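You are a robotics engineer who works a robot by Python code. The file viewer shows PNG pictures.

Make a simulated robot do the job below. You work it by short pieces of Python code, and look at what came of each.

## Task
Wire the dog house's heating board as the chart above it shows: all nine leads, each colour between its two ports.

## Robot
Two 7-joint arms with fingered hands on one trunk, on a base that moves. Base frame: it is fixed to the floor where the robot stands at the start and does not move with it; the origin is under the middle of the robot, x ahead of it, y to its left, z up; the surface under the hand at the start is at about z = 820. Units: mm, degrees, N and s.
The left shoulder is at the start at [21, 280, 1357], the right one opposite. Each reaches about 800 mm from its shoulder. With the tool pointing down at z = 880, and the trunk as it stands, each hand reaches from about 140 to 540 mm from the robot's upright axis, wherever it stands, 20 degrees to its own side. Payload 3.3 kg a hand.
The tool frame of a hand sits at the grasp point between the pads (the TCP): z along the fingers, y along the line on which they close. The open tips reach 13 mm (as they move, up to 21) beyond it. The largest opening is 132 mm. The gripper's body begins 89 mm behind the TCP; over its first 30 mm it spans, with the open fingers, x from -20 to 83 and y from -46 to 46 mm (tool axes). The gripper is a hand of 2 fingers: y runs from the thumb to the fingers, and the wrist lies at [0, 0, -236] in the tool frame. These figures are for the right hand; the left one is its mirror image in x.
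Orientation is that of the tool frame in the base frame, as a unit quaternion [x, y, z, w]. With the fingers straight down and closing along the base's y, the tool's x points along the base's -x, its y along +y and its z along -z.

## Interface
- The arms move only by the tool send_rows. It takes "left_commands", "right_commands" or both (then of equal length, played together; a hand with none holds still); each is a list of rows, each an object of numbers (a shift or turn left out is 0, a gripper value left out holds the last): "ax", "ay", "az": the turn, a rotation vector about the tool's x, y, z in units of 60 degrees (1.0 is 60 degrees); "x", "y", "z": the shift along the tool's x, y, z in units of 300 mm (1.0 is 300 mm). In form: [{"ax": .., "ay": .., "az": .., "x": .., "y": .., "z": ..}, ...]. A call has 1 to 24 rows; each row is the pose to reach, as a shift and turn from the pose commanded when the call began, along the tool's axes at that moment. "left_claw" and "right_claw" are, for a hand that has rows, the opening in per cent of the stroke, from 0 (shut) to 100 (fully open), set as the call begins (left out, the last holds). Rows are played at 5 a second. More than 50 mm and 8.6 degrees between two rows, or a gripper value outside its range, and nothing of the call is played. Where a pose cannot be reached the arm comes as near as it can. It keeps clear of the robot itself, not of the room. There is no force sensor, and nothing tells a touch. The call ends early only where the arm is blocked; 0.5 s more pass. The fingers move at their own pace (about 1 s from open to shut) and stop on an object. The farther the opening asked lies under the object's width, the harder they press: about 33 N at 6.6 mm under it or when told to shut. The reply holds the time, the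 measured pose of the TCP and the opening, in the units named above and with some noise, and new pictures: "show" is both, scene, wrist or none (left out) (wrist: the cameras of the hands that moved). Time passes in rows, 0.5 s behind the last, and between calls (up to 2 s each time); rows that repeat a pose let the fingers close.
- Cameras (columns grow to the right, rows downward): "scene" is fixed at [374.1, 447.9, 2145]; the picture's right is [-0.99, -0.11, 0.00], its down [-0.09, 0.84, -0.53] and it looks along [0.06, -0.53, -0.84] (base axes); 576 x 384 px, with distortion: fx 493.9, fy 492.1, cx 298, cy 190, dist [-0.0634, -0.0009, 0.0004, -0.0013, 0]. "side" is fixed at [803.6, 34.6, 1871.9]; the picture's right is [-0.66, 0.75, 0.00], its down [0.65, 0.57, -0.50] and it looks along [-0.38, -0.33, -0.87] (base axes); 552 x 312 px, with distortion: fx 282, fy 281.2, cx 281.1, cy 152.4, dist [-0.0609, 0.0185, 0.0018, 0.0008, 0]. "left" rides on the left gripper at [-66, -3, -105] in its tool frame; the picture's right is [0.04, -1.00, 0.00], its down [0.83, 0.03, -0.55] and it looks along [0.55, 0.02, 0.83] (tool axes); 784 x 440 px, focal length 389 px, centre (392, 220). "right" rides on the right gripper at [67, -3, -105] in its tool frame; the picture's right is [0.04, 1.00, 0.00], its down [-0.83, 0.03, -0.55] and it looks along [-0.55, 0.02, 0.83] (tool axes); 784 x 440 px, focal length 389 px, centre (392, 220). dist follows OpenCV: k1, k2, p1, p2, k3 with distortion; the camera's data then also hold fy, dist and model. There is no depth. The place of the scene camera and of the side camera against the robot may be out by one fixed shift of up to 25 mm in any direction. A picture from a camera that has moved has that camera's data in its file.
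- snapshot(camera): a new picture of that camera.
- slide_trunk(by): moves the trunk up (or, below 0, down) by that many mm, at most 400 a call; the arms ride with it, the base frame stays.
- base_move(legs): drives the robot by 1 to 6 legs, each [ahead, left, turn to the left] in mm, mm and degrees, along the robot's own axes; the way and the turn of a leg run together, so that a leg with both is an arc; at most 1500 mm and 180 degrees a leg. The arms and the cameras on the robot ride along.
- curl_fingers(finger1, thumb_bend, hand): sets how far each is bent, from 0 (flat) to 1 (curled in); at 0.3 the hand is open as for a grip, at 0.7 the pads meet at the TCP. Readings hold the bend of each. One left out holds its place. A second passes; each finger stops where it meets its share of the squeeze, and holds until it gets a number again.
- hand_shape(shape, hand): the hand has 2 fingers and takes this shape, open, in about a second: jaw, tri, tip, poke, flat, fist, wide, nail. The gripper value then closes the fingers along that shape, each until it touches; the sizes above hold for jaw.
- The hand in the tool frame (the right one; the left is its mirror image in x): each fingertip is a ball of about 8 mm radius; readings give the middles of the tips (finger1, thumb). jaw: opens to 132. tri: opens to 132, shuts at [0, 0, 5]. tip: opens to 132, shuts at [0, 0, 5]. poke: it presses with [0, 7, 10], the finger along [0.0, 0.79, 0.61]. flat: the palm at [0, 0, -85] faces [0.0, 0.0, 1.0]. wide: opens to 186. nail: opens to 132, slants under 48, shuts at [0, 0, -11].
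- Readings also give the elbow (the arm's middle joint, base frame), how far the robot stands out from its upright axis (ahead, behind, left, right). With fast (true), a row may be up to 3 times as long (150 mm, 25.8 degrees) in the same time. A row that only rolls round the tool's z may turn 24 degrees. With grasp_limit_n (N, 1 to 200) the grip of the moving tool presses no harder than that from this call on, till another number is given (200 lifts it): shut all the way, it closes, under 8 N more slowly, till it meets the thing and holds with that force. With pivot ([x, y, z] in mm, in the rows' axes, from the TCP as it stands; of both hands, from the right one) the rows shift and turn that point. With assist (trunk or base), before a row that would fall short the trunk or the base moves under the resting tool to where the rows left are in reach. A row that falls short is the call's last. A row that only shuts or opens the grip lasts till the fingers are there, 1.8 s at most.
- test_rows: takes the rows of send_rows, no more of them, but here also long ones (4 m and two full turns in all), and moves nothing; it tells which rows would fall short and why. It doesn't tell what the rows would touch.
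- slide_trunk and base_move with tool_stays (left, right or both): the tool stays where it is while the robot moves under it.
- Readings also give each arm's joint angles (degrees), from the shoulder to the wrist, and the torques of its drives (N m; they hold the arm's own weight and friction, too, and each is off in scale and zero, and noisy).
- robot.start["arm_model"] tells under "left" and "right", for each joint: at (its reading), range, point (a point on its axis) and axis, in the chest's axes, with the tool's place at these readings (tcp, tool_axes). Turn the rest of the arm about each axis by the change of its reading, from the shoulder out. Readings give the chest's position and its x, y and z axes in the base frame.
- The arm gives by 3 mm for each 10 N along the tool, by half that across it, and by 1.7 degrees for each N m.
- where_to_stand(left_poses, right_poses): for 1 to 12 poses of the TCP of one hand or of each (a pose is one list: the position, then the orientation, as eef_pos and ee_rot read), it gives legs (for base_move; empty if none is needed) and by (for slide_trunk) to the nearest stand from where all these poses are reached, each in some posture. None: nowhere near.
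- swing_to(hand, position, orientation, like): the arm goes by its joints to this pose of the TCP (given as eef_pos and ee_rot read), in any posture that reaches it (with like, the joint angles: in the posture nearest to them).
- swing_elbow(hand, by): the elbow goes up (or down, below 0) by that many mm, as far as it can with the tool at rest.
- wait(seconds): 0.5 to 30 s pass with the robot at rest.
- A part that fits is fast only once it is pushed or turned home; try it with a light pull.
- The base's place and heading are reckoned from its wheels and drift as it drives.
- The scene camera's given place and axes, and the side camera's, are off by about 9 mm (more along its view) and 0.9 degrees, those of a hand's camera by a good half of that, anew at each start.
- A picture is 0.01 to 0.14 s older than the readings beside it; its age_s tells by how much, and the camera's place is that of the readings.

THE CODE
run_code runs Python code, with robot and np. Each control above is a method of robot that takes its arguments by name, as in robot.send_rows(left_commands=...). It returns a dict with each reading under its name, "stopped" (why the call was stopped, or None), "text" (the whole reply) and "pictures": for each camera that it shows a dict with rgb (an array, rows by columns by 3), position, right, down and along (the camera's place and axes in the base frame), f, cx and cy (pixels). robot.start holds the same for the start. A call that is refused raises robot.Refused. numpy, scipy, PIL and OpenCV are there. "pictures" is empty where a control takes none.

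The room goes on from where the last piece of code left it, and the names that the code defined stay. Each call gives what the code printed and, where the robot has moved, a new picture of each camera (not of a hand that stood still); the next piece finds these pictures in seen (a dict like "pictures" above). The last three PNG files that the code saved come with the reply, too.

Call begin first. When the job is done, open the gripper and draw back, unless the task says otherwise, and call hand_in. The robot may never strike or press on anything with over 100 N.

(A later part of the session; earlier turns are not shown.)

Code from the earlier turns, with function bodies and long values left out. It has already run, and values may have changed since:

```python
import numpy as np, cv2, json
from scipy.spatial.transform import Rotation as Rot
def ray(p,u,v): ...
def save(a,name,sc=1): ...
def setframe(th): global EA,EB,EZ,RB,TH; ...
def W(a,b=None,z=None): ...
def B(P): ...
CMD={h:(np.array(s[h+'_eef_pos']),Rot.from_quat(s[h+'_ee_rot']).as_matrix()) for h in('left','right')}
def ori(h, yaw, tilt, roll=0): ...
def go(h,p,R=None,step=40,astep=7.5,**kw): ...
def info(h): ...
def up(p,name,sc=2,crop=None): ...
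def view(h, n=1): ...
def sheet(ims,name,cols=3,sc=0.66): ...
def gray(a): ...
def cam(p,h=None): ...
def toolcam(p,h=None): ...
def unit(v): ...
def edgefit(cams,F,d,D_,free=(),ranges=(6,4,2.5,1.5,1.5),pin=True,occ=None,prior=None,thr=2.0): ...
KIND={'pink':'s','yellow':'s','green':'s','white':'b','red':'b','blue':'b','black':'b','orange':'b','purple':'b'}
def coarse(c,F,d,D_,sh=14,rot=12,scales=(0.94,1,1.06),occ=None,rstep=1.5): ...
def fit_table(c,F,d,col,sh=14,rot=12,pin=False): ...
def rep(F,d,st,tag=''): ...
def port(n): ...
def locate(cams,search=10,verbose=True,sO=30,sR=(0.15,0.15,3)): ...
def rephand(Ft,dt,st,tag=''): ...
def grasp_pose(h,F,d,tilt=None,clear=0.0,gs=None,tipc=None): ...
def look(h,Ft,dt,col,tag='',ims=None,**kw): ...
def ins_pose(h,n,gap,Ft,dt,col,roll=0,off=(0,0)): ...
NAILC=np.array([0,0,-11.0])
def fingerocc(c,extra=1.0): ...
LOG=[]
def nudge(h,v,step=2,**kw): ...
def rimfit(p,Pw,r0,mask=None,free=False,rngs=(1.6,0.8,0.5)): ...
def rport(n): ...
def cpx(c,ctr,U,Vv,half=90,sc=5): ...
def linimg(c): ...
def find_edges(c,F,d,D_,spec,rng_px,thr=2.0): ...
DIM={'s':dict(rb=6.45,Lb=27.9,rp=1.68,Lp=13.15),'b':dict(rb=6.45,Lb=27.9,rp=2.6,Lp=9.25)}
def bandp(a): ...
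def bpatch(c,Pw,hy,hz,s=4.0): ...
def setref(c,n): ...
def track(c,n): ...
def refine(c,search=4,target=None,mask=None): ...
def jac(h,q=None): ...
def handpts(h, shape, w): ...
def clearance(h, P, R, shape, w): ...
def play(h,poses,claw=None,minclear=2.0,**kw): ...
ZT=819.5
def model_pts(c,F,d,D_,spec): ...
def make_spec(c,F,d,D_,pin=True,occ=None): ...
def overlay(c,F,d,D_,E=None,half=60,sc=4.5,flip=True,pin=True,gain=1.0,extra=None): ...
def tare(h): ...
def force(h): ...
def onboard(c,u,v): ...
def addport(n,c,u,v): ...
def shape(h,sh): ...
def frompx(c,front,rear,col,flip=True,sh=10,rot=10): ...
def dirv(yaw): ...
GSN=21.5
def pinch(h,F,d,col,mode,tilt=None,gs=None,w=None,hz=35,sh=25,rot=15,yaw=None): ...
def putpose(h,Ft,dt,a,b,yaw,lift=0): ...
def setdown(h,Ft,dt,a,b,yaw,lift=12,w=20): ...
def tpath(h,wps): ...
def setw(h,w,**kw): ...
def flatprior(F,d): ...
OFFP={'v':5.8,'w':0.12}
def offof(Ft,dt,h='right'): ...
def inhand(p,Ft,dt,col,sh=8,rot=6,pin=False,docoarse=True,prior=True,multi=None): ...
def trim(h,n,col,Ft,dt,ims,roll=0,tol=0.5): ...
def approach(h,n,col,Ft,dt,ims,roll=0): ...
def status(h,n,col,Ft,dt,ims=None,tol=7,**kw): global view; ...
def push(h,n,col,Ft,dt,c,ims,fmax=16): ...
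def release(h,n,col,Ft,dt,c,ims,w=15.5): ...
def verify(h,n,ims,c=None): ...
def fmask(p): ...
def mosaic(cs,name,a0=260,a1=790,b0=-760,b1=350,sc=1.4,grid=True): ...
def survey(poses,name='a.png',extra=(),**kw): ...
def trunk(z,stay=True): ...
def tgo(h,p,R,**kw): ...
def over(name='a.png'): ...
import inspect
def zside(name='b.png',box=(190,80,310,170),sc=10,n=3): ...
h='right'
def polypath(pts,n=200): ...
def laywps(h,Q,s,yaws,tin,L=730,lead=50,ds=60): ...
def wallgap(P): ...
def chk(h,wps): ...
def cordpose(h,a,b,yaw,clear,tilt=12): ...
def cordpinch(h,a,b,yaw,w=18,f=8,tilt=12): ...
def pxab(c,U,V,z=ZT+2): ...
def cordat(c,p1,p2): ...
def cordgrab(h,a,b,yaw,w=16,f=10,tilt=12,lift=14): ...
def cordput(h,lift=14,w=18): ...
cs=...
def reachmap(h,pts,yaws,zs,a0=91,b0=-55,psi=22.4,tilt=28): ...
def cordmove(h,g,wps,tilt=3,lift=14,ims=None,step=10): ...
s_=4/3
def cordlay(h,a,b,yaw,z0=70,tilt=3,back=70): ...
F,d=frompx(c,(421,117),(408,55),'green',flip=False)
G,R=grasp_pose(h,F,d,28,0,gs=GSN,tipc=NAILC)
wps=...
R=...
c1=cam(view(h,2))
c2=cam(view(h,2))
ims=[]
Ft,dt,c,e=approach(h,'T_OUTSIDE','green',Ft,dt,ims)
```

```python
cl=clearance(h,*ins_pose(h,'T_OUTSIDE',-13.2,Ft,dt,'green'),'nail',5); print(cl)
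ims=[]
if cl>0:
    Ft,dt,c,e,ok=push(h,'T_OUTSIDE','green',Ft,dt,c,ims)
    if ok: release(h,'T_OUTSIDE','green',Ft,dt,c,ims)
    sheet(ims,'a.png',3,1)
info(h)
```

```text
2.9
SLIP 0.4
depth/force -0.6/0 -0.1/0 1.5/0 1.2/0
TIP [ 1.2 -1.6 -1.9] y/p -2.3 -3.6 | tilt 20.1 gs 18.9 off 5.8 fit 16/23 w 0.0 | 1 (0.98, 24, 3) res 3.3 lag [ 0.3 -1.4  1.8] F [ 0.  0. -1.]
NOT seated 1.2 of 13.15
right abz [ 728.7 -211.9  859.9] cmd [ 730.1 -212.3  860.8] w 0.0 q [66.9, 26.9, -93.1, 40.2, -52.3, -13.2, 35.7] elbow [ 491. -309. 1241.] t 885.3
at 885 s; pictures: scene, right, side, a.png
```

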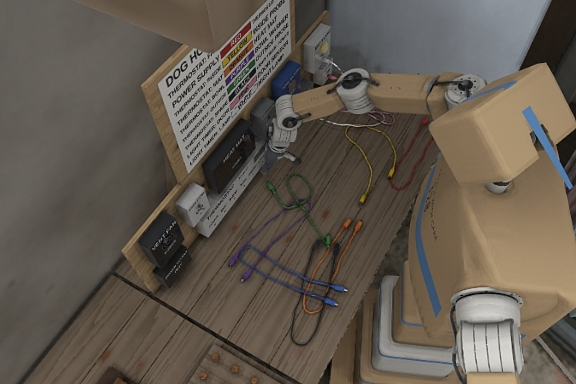

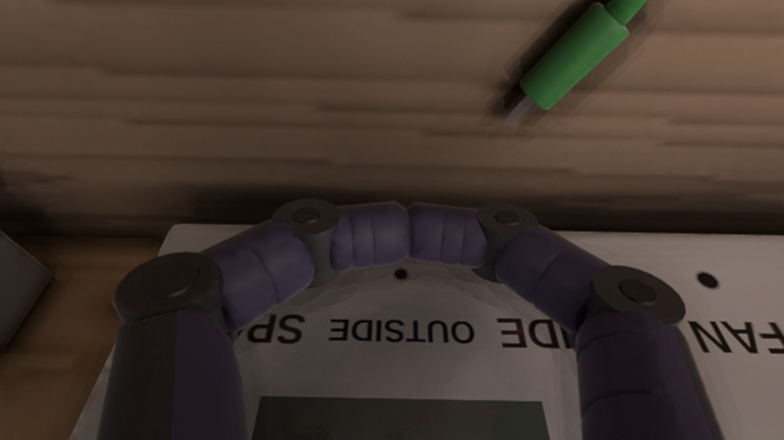

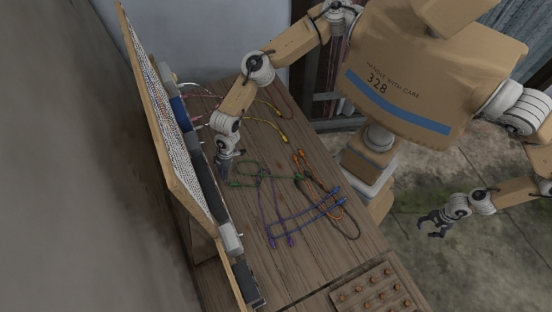

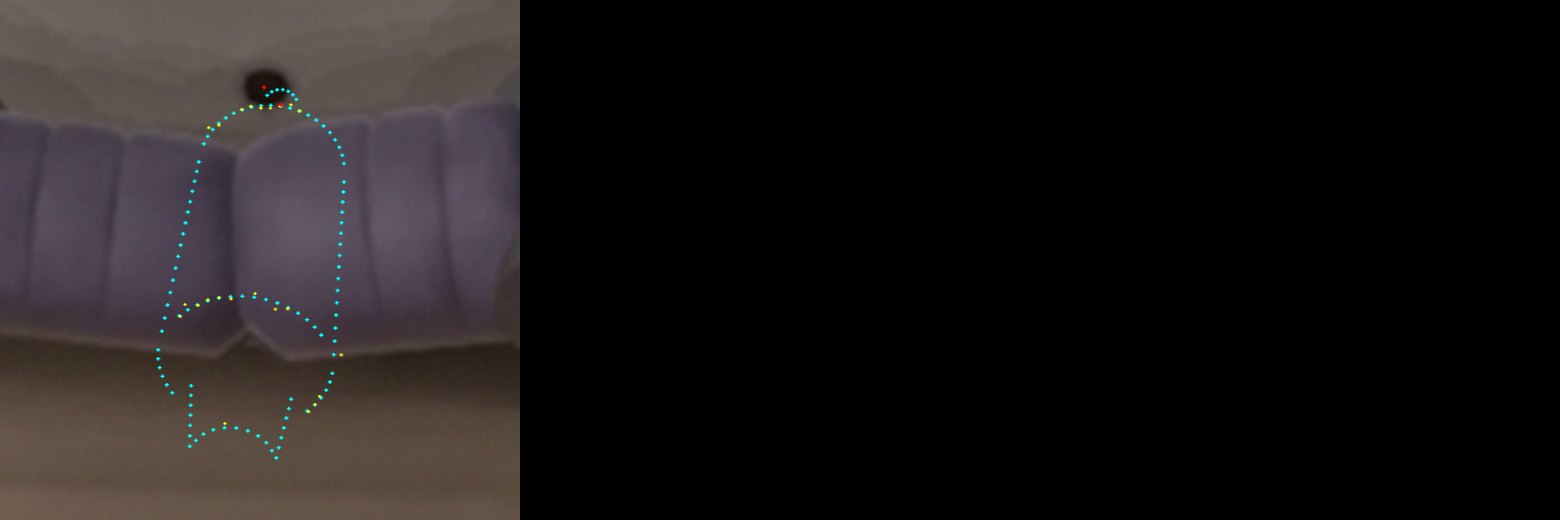

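```python
go(h,CMD[h][0]+W(-40,10,15),step=12); setw(h,21)
print(tpath(h,[(W(685,-150,870),ori(h,-25,24))]))
go(h,W(685,-150,870),ori(h,-25,24),step=15); c=cam(view(h,2)); up(c,'a.png',1.0); info(h); zside(box=(200,120,330,220),sc=7)
```

```text
every row is in reach
right abz [ 683.7 -148.3  869.7] cmd [ 685. -150.  870.] w 20.3 q [63.8, 18.8, -85.0, 50.8, -63.1, -39.3, 72.1] elbow [ 480. -268. 1226.] t 889.7
at 890 s; pictures: scene, right, side, a.png, b.png
```

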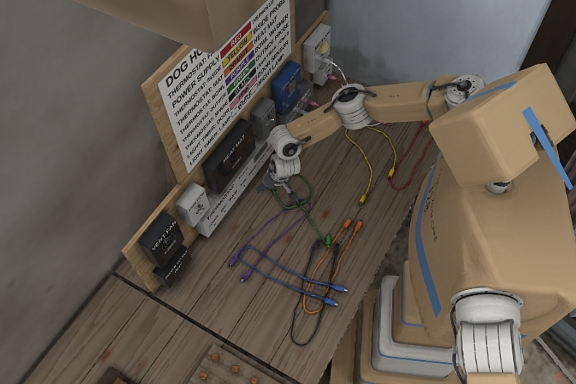

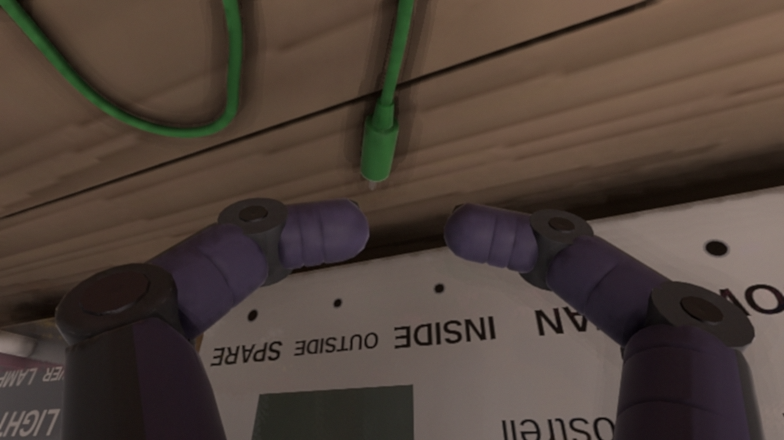

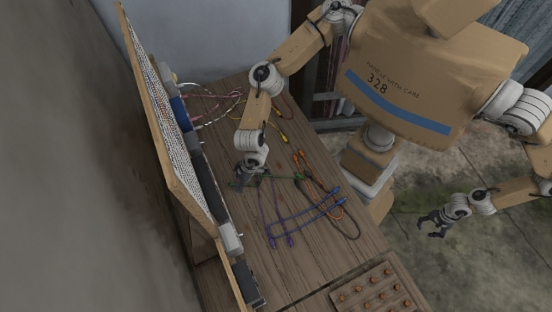

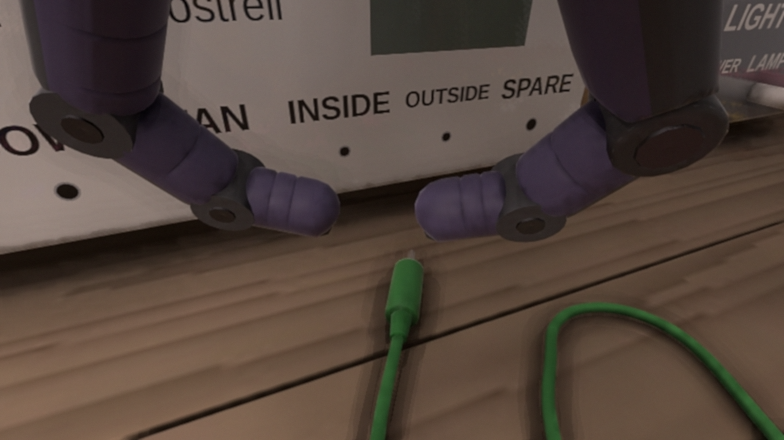

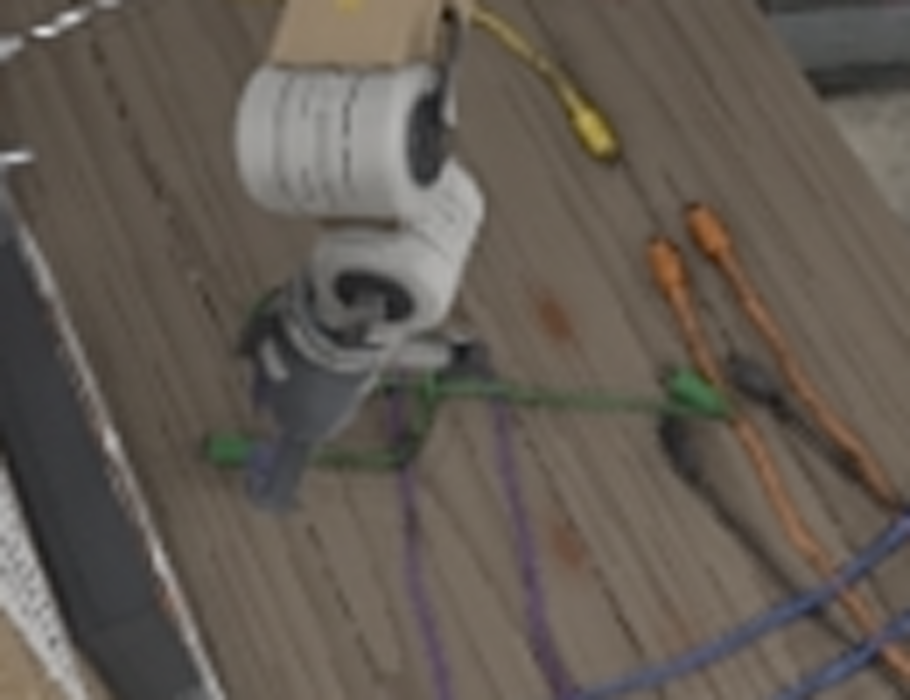

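```python
F,d=frompx(c,(375,173),(381,125),'green',flip=False)
G,R=grasp_pose(h,F,d,28,0,gs=GSN,tipc=NAILC); chk(h,[(G+EZ*35,R),(G,R)]); print(clearance(h,G,R,'nail',21))
locate([c]+cs[:1])
Ft,dt,ims=pinch(h,F,d,'green','nail')
go(h,W(690,-190,862),ori(h,-10,28),step=20,astep=6)
ims=ims[-1:]
Ft,dt,c,e=approach(h,'T_OUTSIDE','green',Ft,dt,ims); sheet(ims,'a.png',3,1); info(h)
```

```text
green F [ 705.6 -169.5  825.6] yaw -30.2 pitch -1.4 n 97 inl 69 med 0.26
[ 691. -161.  856.] e 0.0 m 26 [ 62.  16. -86.  44. -58. -42.  72.] elbow [ 471. -252. 1216.] wall 533 706
[ 691. -161.  821.] e 0.0 m 29 [ 58.  11. -87.  32. -48. -38.  64.] elbow [ 455. -230. 1198.] wall 550 706
every row is in reach
38.0
locate [4, 10] shift [-1.4 -0.8 -0.2] rot [-0.   -0.01  0.38] max res 1.4 O [ 755.3 -266.2  863.4]
hover F [ 705.6 -169.   825.5] yaw -30.1 pitch -1.3 n 97 inl 70 med 0.18
near F [ 708.3 -170.7  826.2] yaw -30.3 pitch -0.5 n 99 inl 71 med 0.24
down: along 1.3 side -1.1 up 3.1 z 828.9 lag -0.7 F [ 0. -0. -5.]
held (w0 9.9) Ft [-20.09  -0.67   6.12] tilt 28.0 side -0.6 gs 25.7 off [2.6 0.2 5. ] n 68 inl 43 med 0.31 w 6.7
 TIP [-30.1  -0.5  -0.5] y/p -0.6 1.3 | tilt 26.5 gs 25.1 off 5.9 fit 48/75 w 6.4 | 3 (0.98, 48, 0) res 1.3 lag [3.7 0.  1.1] F [-1.  0.  2.]
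 TIP [-20.5   1.2  -0.2] y/p -0.2 0.5 | tilt 26.2 gs 25.6 off 6.2 fit 44/73 w 6.4 | 3 (0.99, 48, 0) res 1.7 lag [ 3.7 -1.2  1.2] F [-2. -0.  3.]
 TIP [-6.6 -0.7 -0.8] y/p 0.2 -0.1 | tilt 26.1 gs 26.3 off 6.7 fit 37/73 w 6.4 | 1 (0.98, 34, 3) res 1.8 lag [ 3.  -0.3  1.5] F [-1. -0.  2.]
 TIP [-2.4  0.5 -0.5] y/p 0.2 0.0 | tilt 26.1 gs 26.4 off 6.8 fit 38/72 w 6.4 | 0 (0.96, 20, 3) res 0.7 lag [ 2.1 -1.   1.5] F [-1. -0.  3.]
right abz [ 719.  -212.2  860.6] cmd [ 720.2 -212.4  861.6] w 6.4 q [66.9, 37.3, -101.2, 65.9, -41.0, -26.0, 44.4] elbow [ 486. -360. 1246.] t 906.7
at 907 s; pictures: scene, right, side, a.png
```

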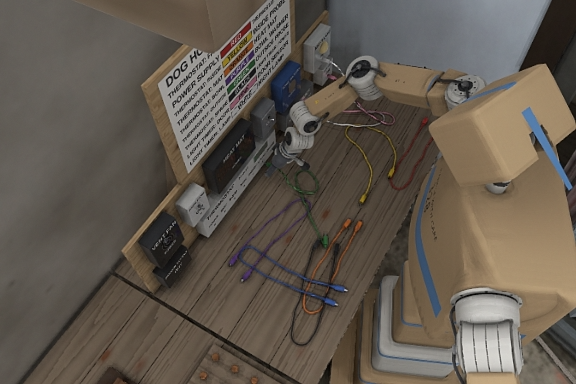

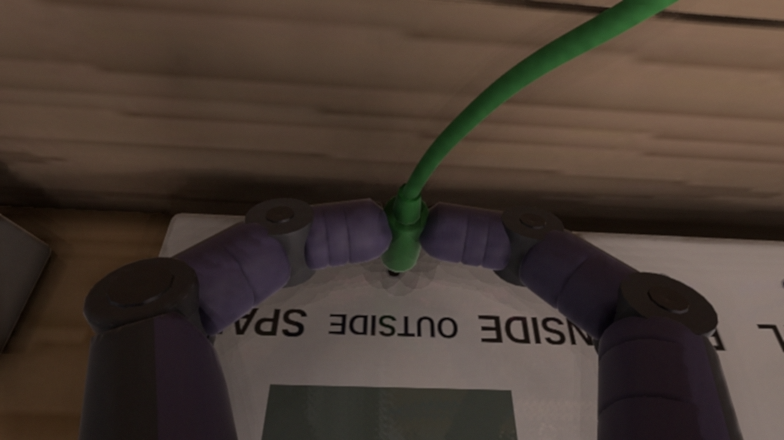

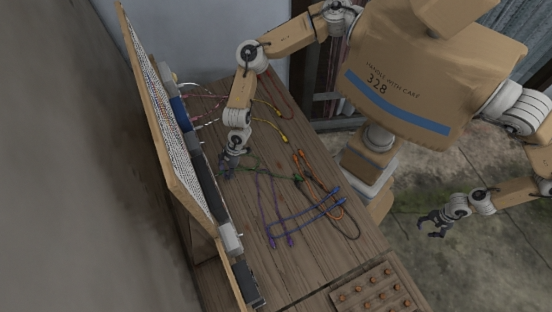

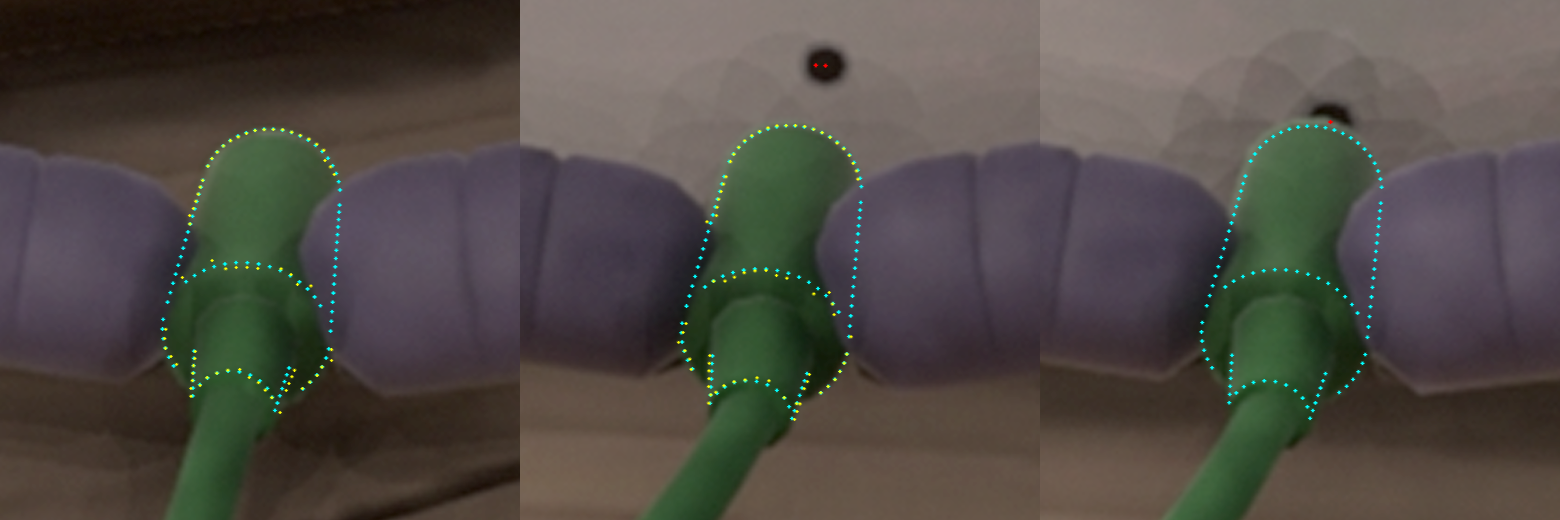

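```python
print(OFFP)
a=LOG[-1]['rgb'][170:290,345:465][::-1,::-1].astype(float); a2=LOG[-3]['rgb'][170:290,345:465][::-1,::-1].astype(float)
f=lambda a: cv2.resize(np.clip(255*(a/255*1.8)**0.8,0,255).astype(np.uint8),None,fx=6.5,fy=6.5,interpolation=cv2.INTER_CUBIC)
save(np.hstack([f(a),f(a2)]),'a.png')
```

```text
{'v': 5.8, 'w': 0.12}
at 907 s; pictures: a.png
```

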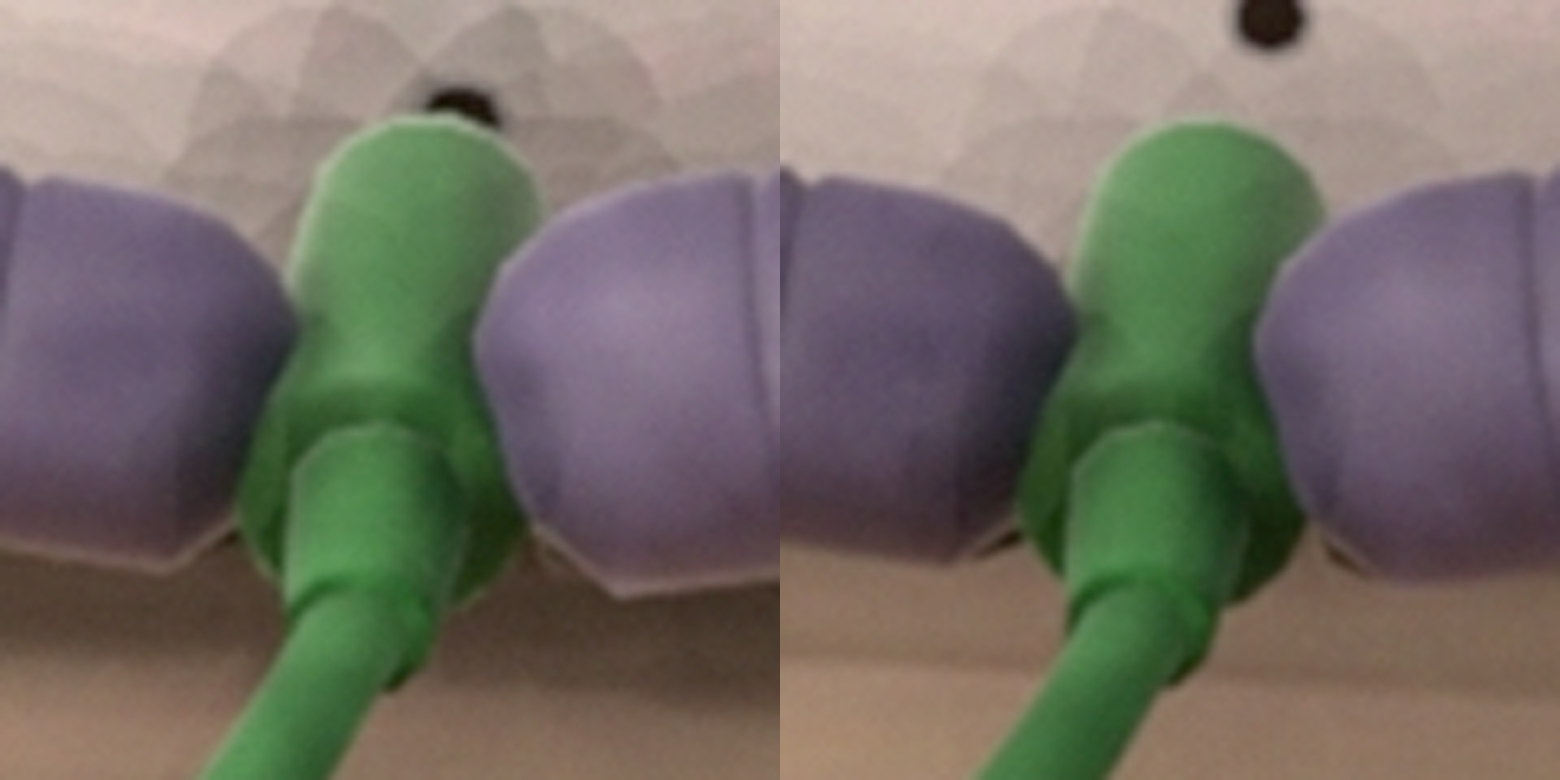

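```python
src=inspect.getsource(edgefit).replace("for i,k in enumerate(free): DD[k]=D_[k]+x[5+i]","for i,k in enumerate(free):\n                for kk in (('rb','rf','r1','r2') if k=='shr' else (k,)): DD[kk]=D_[kk]+x[5+i]")
exec(src)
def offprior(w): return float(np.clip(5.3+(5.8-w)*0.45,4.8,6.2))
def inhand(p,Ft,dt,col,sh=8,rot=6,pin=False,docoarse=True,prior=True,multi=None):
    tc=toolcam(p); tc['intool']=True; D_=DIM[KIND[col]]; occ=fingerocc(tc,-1.0); h=p['h']; nail=tc['tips'][:,2].mean()<-4; sg=1 if h=='right' else -1
    mid=np.array([0,tc['tips'][:,1].mean(),-10.9]) if nail else tc['tips'].mean(0); v=offprior(p['w'])+OFFP.get('d',0)
    pr=(lambda F,d: np.full(300,(offof(F,d,h)-v)*0.2)) if nail and prior and p['w']<7.6 else None
    starts=[(Ft,dt)]; o=tc['position']
    if docoarse:
        best=[]
        for da in (multi or (0,-3,3,-6,-9,6,-13)):
            Rr=Rot.from_euler('y',sg*da,degrees=True).as_matrix(); F0=mid+Rr@(Ft-mid); d0=Rr@dt
            (a,b),sco=coarse(tc,F0,d0,D_,sh,rot,(0.97,1.0,1.03),occ,rstep=2)
            Fa=o+ray(tc,*a)[1]*np.linalg.norm(F0-o); Fb=o+ray(tc,*b)[1]*np.linalg.norm(F0-d0*28-o); best.append((sco,Fa,unit(Fa-Fb)))
        best.sort(key=lambda k:-k[0]); starts=[k[1:] for k in best[:3]]
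    if pr:
        def slide(F,d):
            u=unit(F-d*14-o); k=offof(F+u,d,h)-offof(F,d,h); return F+unit(F-o)*(v-offof(F,d,h))/k,d
        starts=[slide(*s) for s in starts]
    res=[edgefit([tc],a,b,D_,free=('shr',) if pr else (),ranges=(3,2,1.5,1.5),occ=occ,pin=pin,prior=pr) for a,b in starts]
    F_,d_,D2,st=max(res,key=lambda r:r[3]['inl']-20*r[3]['med']); st['tc']=tc; st['shr']=D2['rb']-D_['rb']
    s_=(F_-mid)@d_; st['gs']=s_; st['off']=F_-d_*s_-mid
    return F_,d_,st
print(len(LOG),[round(p['w'],1) for p in LOG])
F1,d1=Ft.copy(),dt.copy()
for p in LOG[-4:]:
    F1,d1,st=inhand(p,F1,d1,'green',docoarse=False); rephand(F1,d1,st,'shr %.2f'%st['shr'])
```

```text
60 [4.5, 4.8, 4.8, 4.9, 4.9, 4.9, 4.9, 4.9, 4.9, 4.9, 4.9, 4.9, 4.9, 4.9, 4.9, 4.9, 4.5, 4.1, 4.1, 4.0, 4.0, 4.1, 4.1, 4.1, 4.1, 4.1, 4.1, 4.4, 3.7, 5.4, 5.4, 5.4, 5.4, 5.4, 5.4, 5.4, 5.4, 5.4, 5.4, 5.5, 5.8, 5.8, 5.8, 5.8, 5.8, 5.8, 5.8, 5.5, 4.9, 4.9, 4.9, 4.8, 4.8, 4.8, 4.8, 0.0, 6.4, 6.4, 6.4, 6.4]
shr -0.05 Ft [-18.89  -1.04   4.4 ] tilt 27.0 side -1.1 gs 23.8 off [2.3 0.4 4.5] n 73 inl 45 med 0.27 w 6.4
shr -0.06 Ft [-18.87  -1.12   4.38] tilt 27.0 side -1.2 gs 23.7 off [2.3 0.4 4.5] n 72 inl 43 med 0.39 w 6.4
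shr 0.05 Ft [-18.31  -1.15   4.21] tilt 27.3 side -1.1 gs 23.2 off [2.3 0.3 4.5] n 71 inl 40 med 0.27 w 6.4
shr 0.06 Ft [-18.36  -0.71   4.21] tilt 27.2 side -0.4 gs 23.2 off [2.3 0.4 4.5] n 71 inl 45 med 0.31 w 6.4
at 907 s; pictures: none, as the robot has not moved
```

```python
Ft,dt=F1,d1; ims=[]
Ft,dt,c,e=trim(h,'T_OUTSIDE','green',Ft,dt,ims)
if max(abs(e[1]),abs(e[2]))<0.8:
    Ft,dt,c,e,ok=push(h,'T_OUTSIDE','green',Ft,dt,c,ims)
    if ok: release(h,'T_OUTSIDE','green',Ft,dt,c,ims)
sheet(ims,'a.png',3,1); info(h)
```

```text
TIP [-5.7  0.7  0.5] y/p 1.3 -1.2 | tilt 27.3 gs 23.2 off 5.0 fit 51/72 w 6.4 | 0 (0.96, 20, 3) res 0.7 lag [ 2.  -0.8  1.6] F [-1. -0.  2.]
 TIP [-6.8 -0.7  0.7] y/p -0.2 0.1 | tilt 27.1 gs 23.1 off 5.0 fit 44/72 w 6.4 | 0 (0.95, 19, 3) res 0.4 lag [ 2.7 -0.4  1. ] F [-1. -0.  2.]
 TIP [-2.5  0.1  0.8] y/p -0.3 1.4 | tilt 25.9 gs 23.8 off 5.1 fit 46/76 w 6.2 | 0 (None, None, 3) res 0.9 lag [ 2.5 -0.6  1.2] F [-1. -0.  2.]
 TIP [-5.4  0.4 -0.7] y/p 0.4 -0.5 | tilt 26.4 gs 23.5 off 5.1 fit 45/74 w 6.2 | 1 (0.97, 31, 3) res 0.4 lag [ 1.6 -0.8  1.6] F [-1. -0.  2.]
 TIP [-2.9 -0.   0.4] y/p 0.1 0.3 | tilt 25.7 gs 23.8 off 5.1 fit 43/72 w 6.2 | 0 (None, None, 3) res 1.5 lag [ 1.4 -0.7  1.3] F [-1. -0.  4.]
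depth/force -2.8/1 -1.2/0 0.2/1 1.6/1 3.0/1 4.5/3 6.1/5 7.5/3 8.6/5 9.0/6 10.0/10 10.8/10 11.1/12 14.4/9 14.8/10 14.9/14 14.8/15
TIP [14.8  0.5 -1.1] y/p 0.4 -0.1 | tilt 25.6 gs 23.3 off 5.3 fit 46/72 w 5.8 | 1 (None, None, 3) res 2.7 lag [10.  -1.   2.4] F [15.  1.  2.]
seated 14.8 of 13.15
pull TIP [15.3  0.5 -1.4] y/p 0.4 -1.0 | tilt 26.9 gs 24.3 off 5.9 fit 43/69 w 4.6 | 1 (None, None, 3) res 1.5 lag [ 0.2 -0.9  1.6] F [-2. -1.  1.]
right abz [ 690.6 -215.3  904.3] cmd [ 692.3 -212.6  905.4] w 15.8 q [71.0, 43.8, -98.7, 82.7, -50.8, -32.7, 53.8] elbow [ 485. -389. 1270.] t 937.3
at 937 s; pictures: scene, right, side, a.png
```

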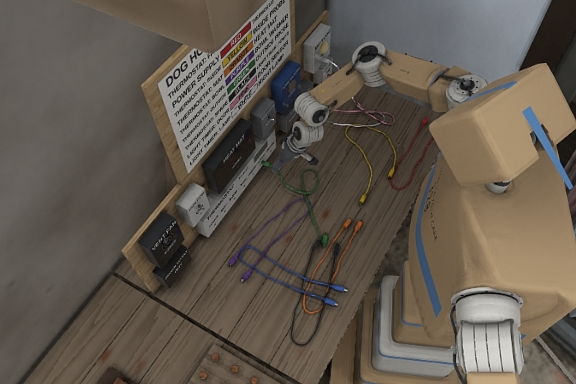

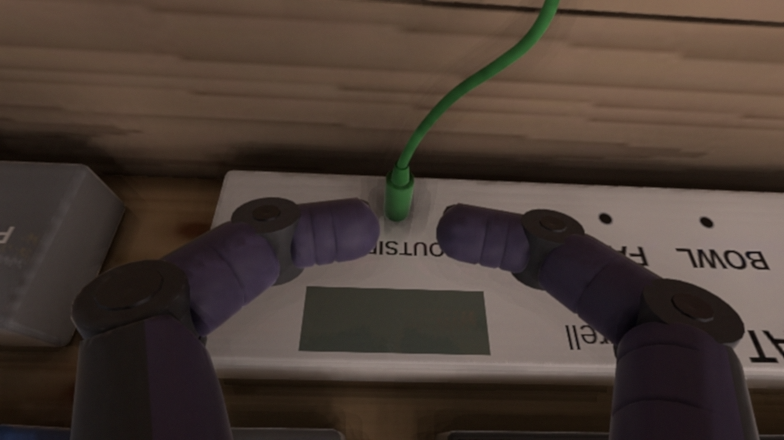

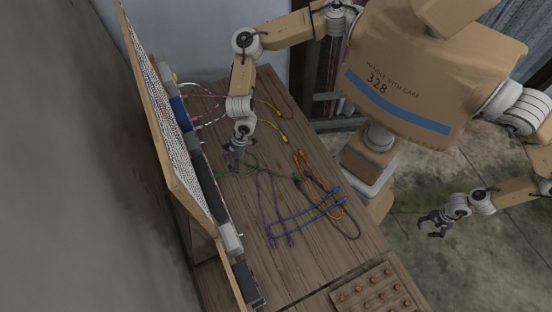

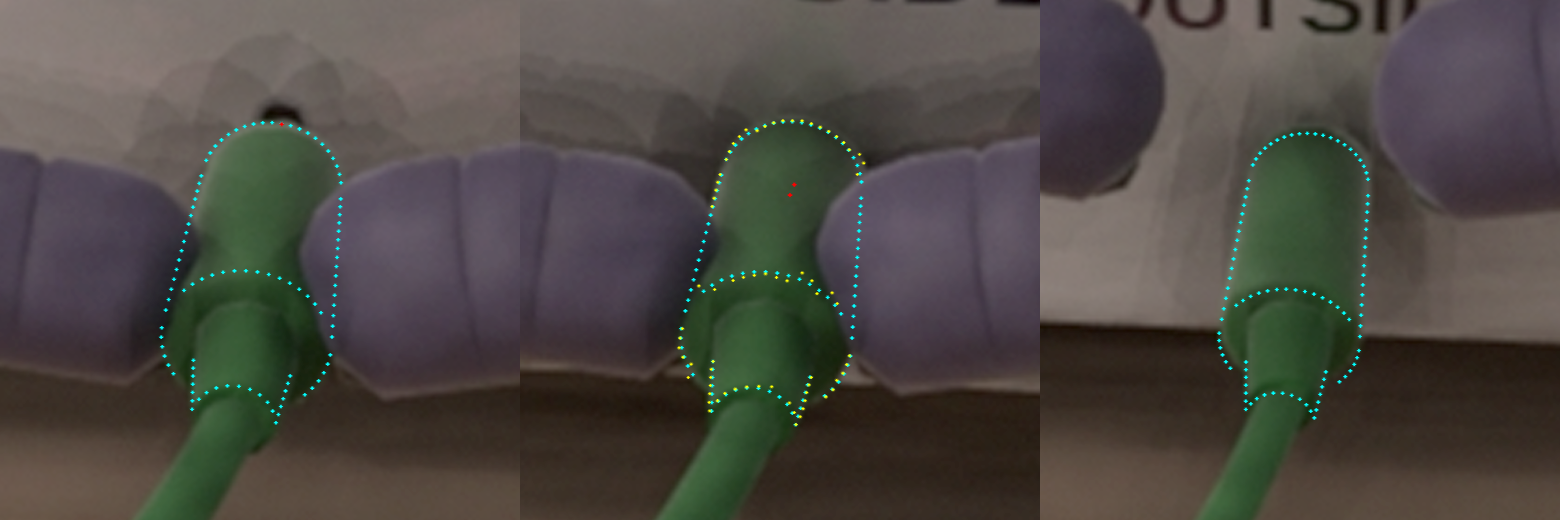

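```python
GS0={'v':21.3}
src=inspect.getsource(inhand).replace("pr=(lambda F,d: np.full(300,(offof(F,d,h)-v)*0.2))","pr=(lambda F,d: np.r_[np.full(200,(offof(F,d,h)-v)*0.2),np.full(200,((F-mid)@d-GS0['v']+0.09*(28-np.degrees(np.arctan2(d[2],-sg*d[0]))))*0.11)])")
SRC={'inhand':src}; exec(src)
src=inspect.getsource(pinch).replace("    Ft,dt=Rt.T@(F-pt),Rt.T@d\n","    Ft,dt=Rt.T@(F-pt),Rt.T@d; GS0['v']=gs-e@d+0.5\n"); SRC['pinch']=src; exec(src)
def sideverify(h,n,ims,db=50,yaw=-32):
    b_=B(port(n)); P=W(688,b_[1]+db,b_[2]+34)
    if tgo(h,P,ori(h,yaw,25),step=18,astep=6) is None: return
    setw(h,44); verify(h,n,ims); setw(h,21)
ims=[]; sideverify(h,'T_OUTSIDE',ims,db=-50,yaw=32)
go(h,W(560,-180,940),ori(h,60,15),step=30); go(h,W(470,-110,920),ori(h,95,5),step=30)
c=cam(view(h,2)); up(c,'b.png',1.5); sheet(ims,'a.png',1,0.8)
```

```text
T_OUTSIDE green gap to face -0.20 fit 74 102 ports 3
at 947 s; pictures: scene, right, side, b.png, a.png
```

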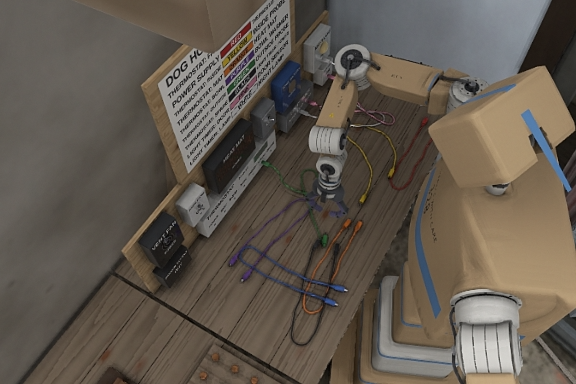

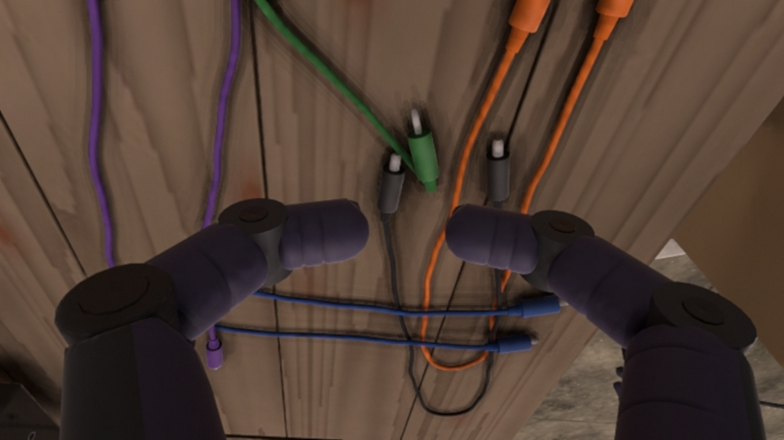

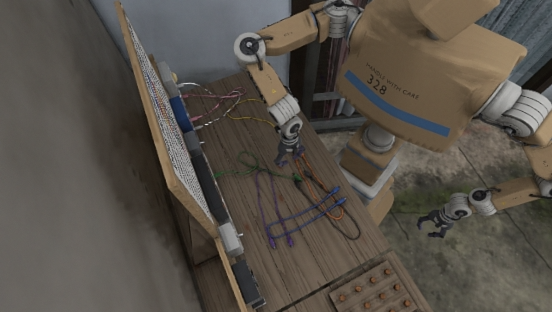

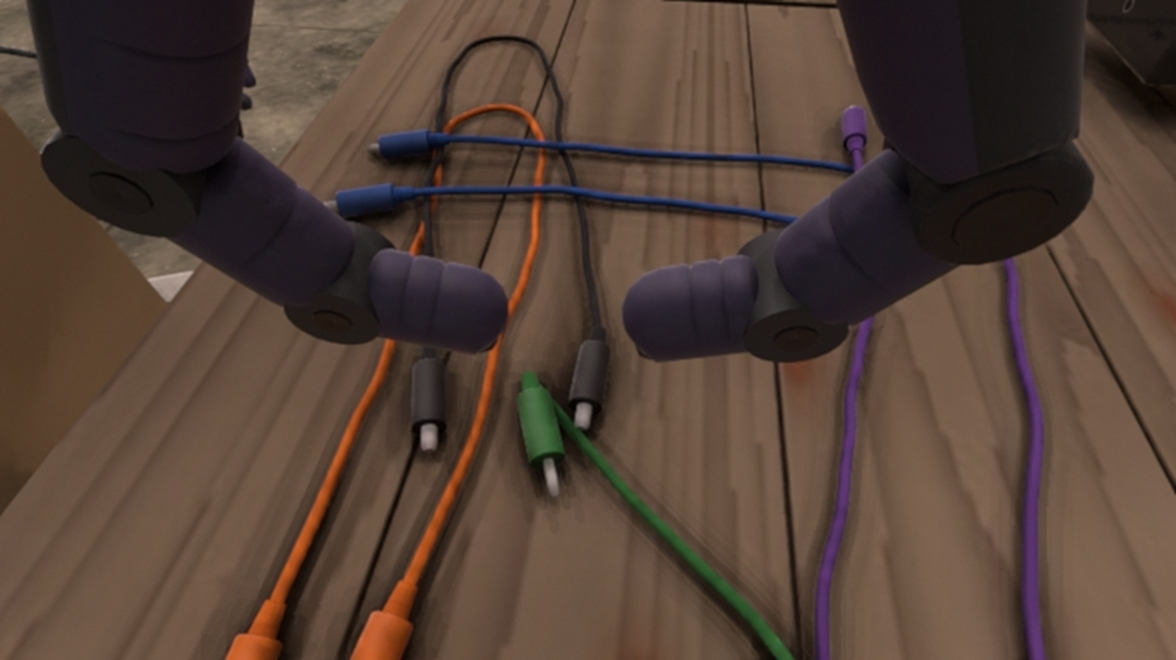

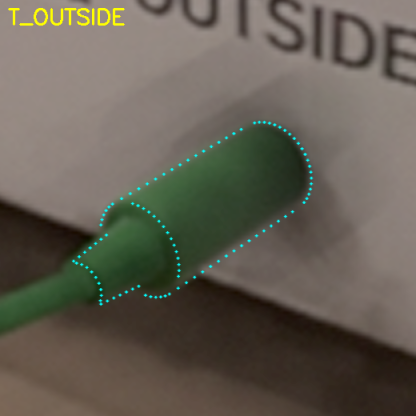

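```python
print(pxab(c,530*s_,375*s_,ZT+6))
a_,b_,y_=cordat(c,(720*s_,582*s_),(660*s_,520*s_))
c1=cordgrab(h,a_,b_,y_,tilt=3)
go(h,*cordpose(h,a_+5,b_,y_,90,3),step=12); go(h,*cordpose(h,545,-20,115,90,3),step=12)
x=cordlay(h,545,-20,115,back=60)
go(h,W(500,-50,910),ori(h,100,8)); c=cam(view(h,2)); up(c,'a.png',1.5)
```

```text
[441.8271966  -53.75616205]
cord [ 506. -113.] 139
F [-0.  0.  1.]
at 970 s; pictures: scene, right, side, a.png
```

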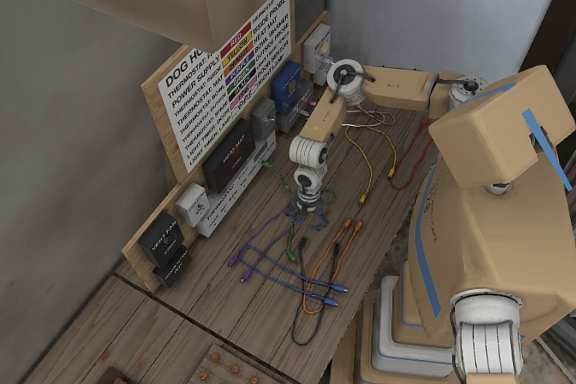

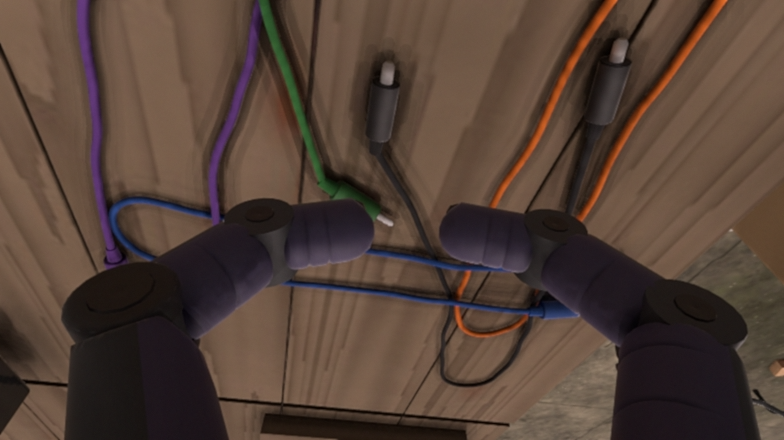

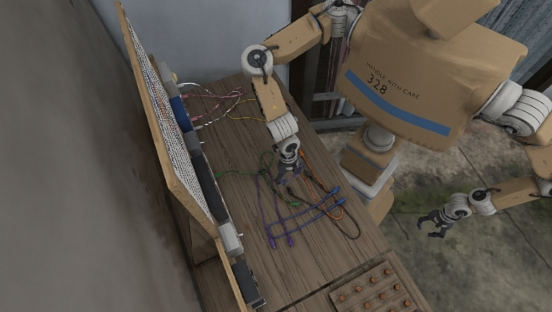

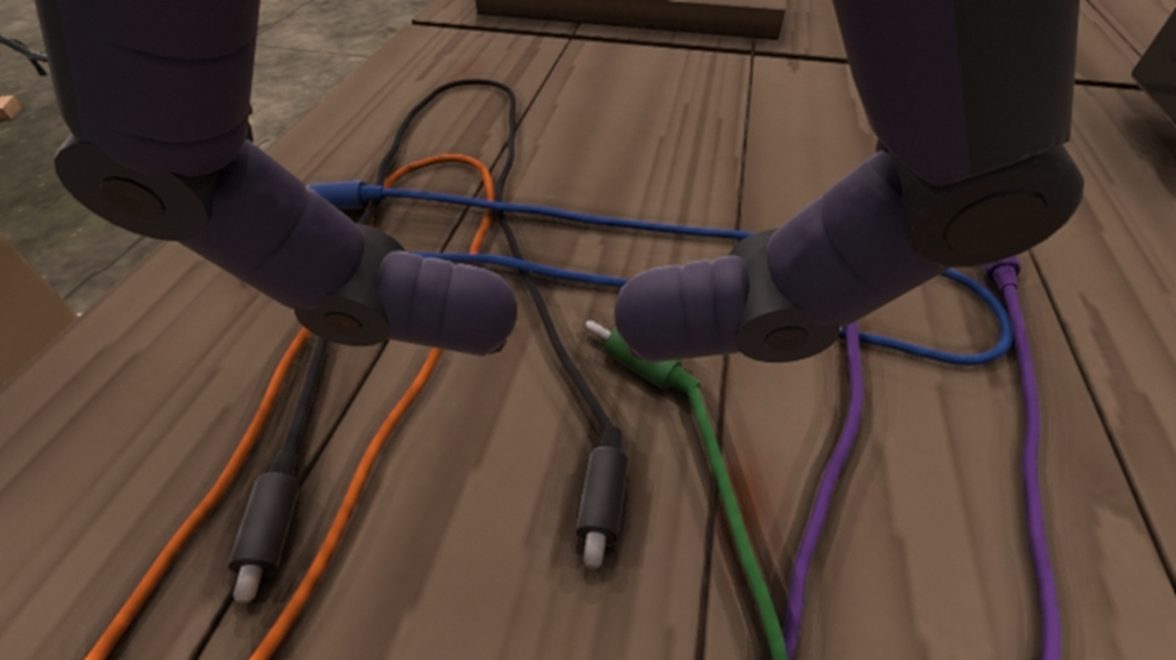

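```python
F,d=frompx(c,(597*s_,525*s_),(607*s_,455*s_),'black')
G,R=grasp_pose(h,F,d,8,0,gs=GSN,tipc=NAILC)
wps=[(W(500,-50,900),ori(h,10,5)),(G+EZ*45,R)]; chk(h,wps+[(G,R)])
```

```text
black F [506.7 -50.3 826.7] yaw -86.2 pitch 3.0 n 91 inl 66 med 0.16
[500. -50. 900.] e 0.0 m 12 [  75.   16. -102.   87.  -72.  -18.   82.] elbow [ 491. -243. 1269.] wall 547 727
[505. -30. 864.] e 0.0 m 4 [ 67.  -0. -93.  49. -80. -18. 159.] elbow [ 450. -168. 1233.] wall 609 787
[505. -30. 819.] e 0.0 m 11 [ 61.  -6. -93.  33. -72. -19. 147.] elbow [ 425. -150. 1209.] wall 620 787
every row is in reach
at 970 s; pictures: scene, side
```

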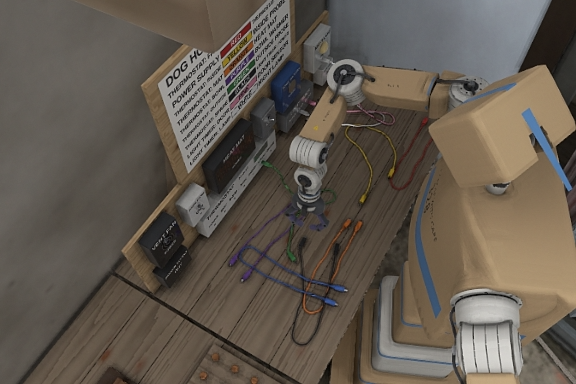

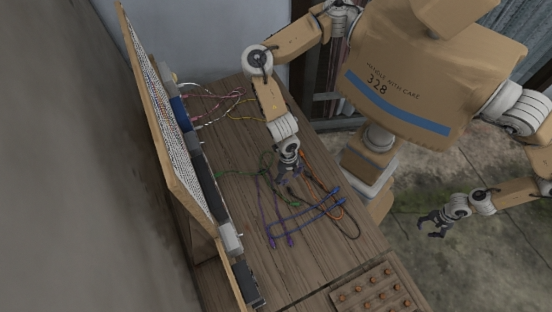

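```python
src=SRC['pinch'].replace("yaw=None):","yaw=None,forces=(12,33)):").replace("for f_ in(12,33):","for f_ in forces:"); SRC['pinch']=src; exec(src)
go(h,*wps[0],step=30); G,R=grasp_pose(h,F,d,2,0,gs=GSN,tipc=NAILC); go(h,G+EZ*45,R,step=30)
Ft,dt,ims=pinch(h,F,d,'black','nail',tilt=2,gs=19,forces=(14,))
for P,R in [(W(495,-60,860),ori(h,-86,2)),(W(490,-160,865),ori(h,-80,2)),(W(500,-260,865),ori(h,-65,4))]: go(h,P,R,step=14,astep=5)
Ft,dt,p=look(h,Ft,dt,'black','held',ims); sheet(ims,'a.png',4,0.7); zside(box=(220,110,370,250),sc=6.5)
```

```text
hover F [507.5 -50.  825.9] yaw -86.1 pitch -1.2 n 97 inl 61 med 0.34
near F [506.3 -49.6 826.3] yaw -86.5 pitch -0.6 n 99 inl 71 med 0.32
down: along -1.1 side -1.1 up 2.9 z 829.3 lag -1.3 F [-1. -0. -3.]
held (w0 10.1) Ft [-17.34  -1.24 -10.36] tilt 6.9 side 0.2 gs 17.3 off [-0.2 -0.6 -1.5] n 81 inl 56 med 0.26 w 8.4
held Ft [-20.5   -0.88  -7.42] tilt 3.6 side 0.2 gs 20.7 off [0.1 0.2 2.2] n 81 inl 64 med 0.22 w 8.4
at 991 s; pictures: scene, right, side, a.png, b.png
```

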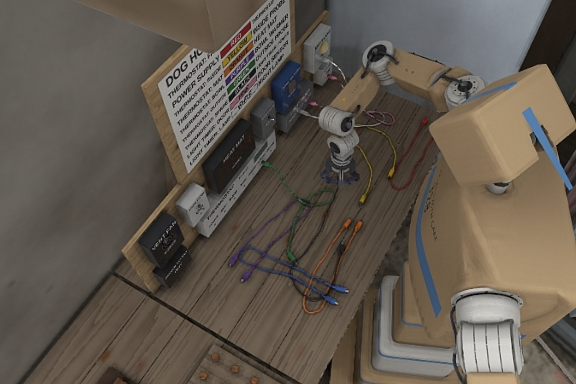

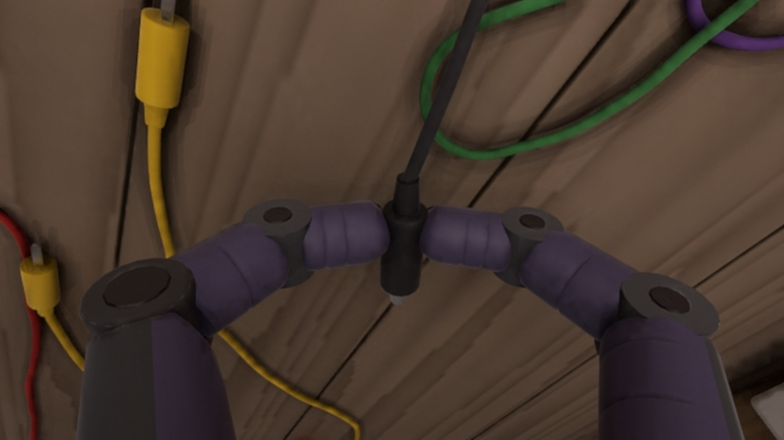

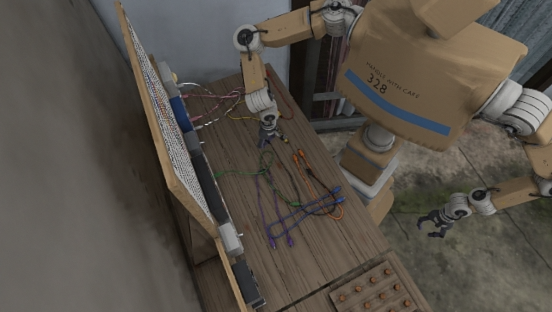

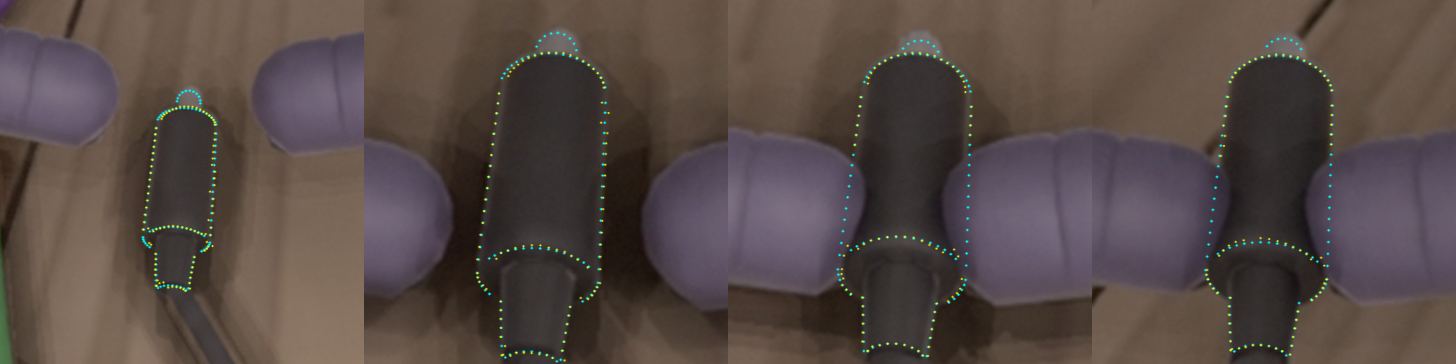

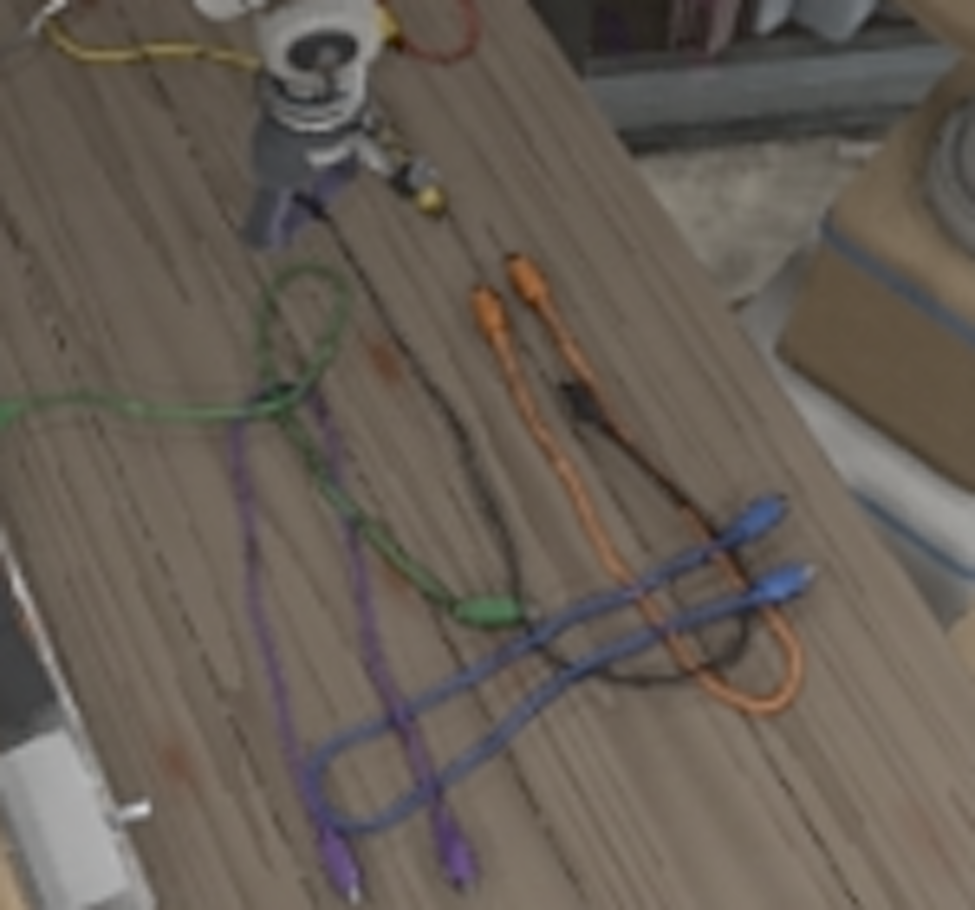

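```python
for P,R in [(W(530,-360,865),ori(h,-50,5)),(W(600,-405,860),ori(h,-30,5))]: go(h,P,R,step=14,astep=5)
F,d,c=setdown(h,Ft,dt,665,-400,-15)
go(h,W(650,-395,880),ori(h,-15,22),step=20); c=cam(view(h,2)); up(c,'a.png',1.0); zside(box=(220,110,370,250),sc=6.5)
F,d,st=fit_table(c,F,d,'black',40,30); rep(F,d,st)
```

```text
F [ 666.7 -402.   825.4] yaw -39.4 pitch -1.9 n 86 inl 57 med 0.32
at 1003 s; pictures: scene, right, side, a.png, b.png
```

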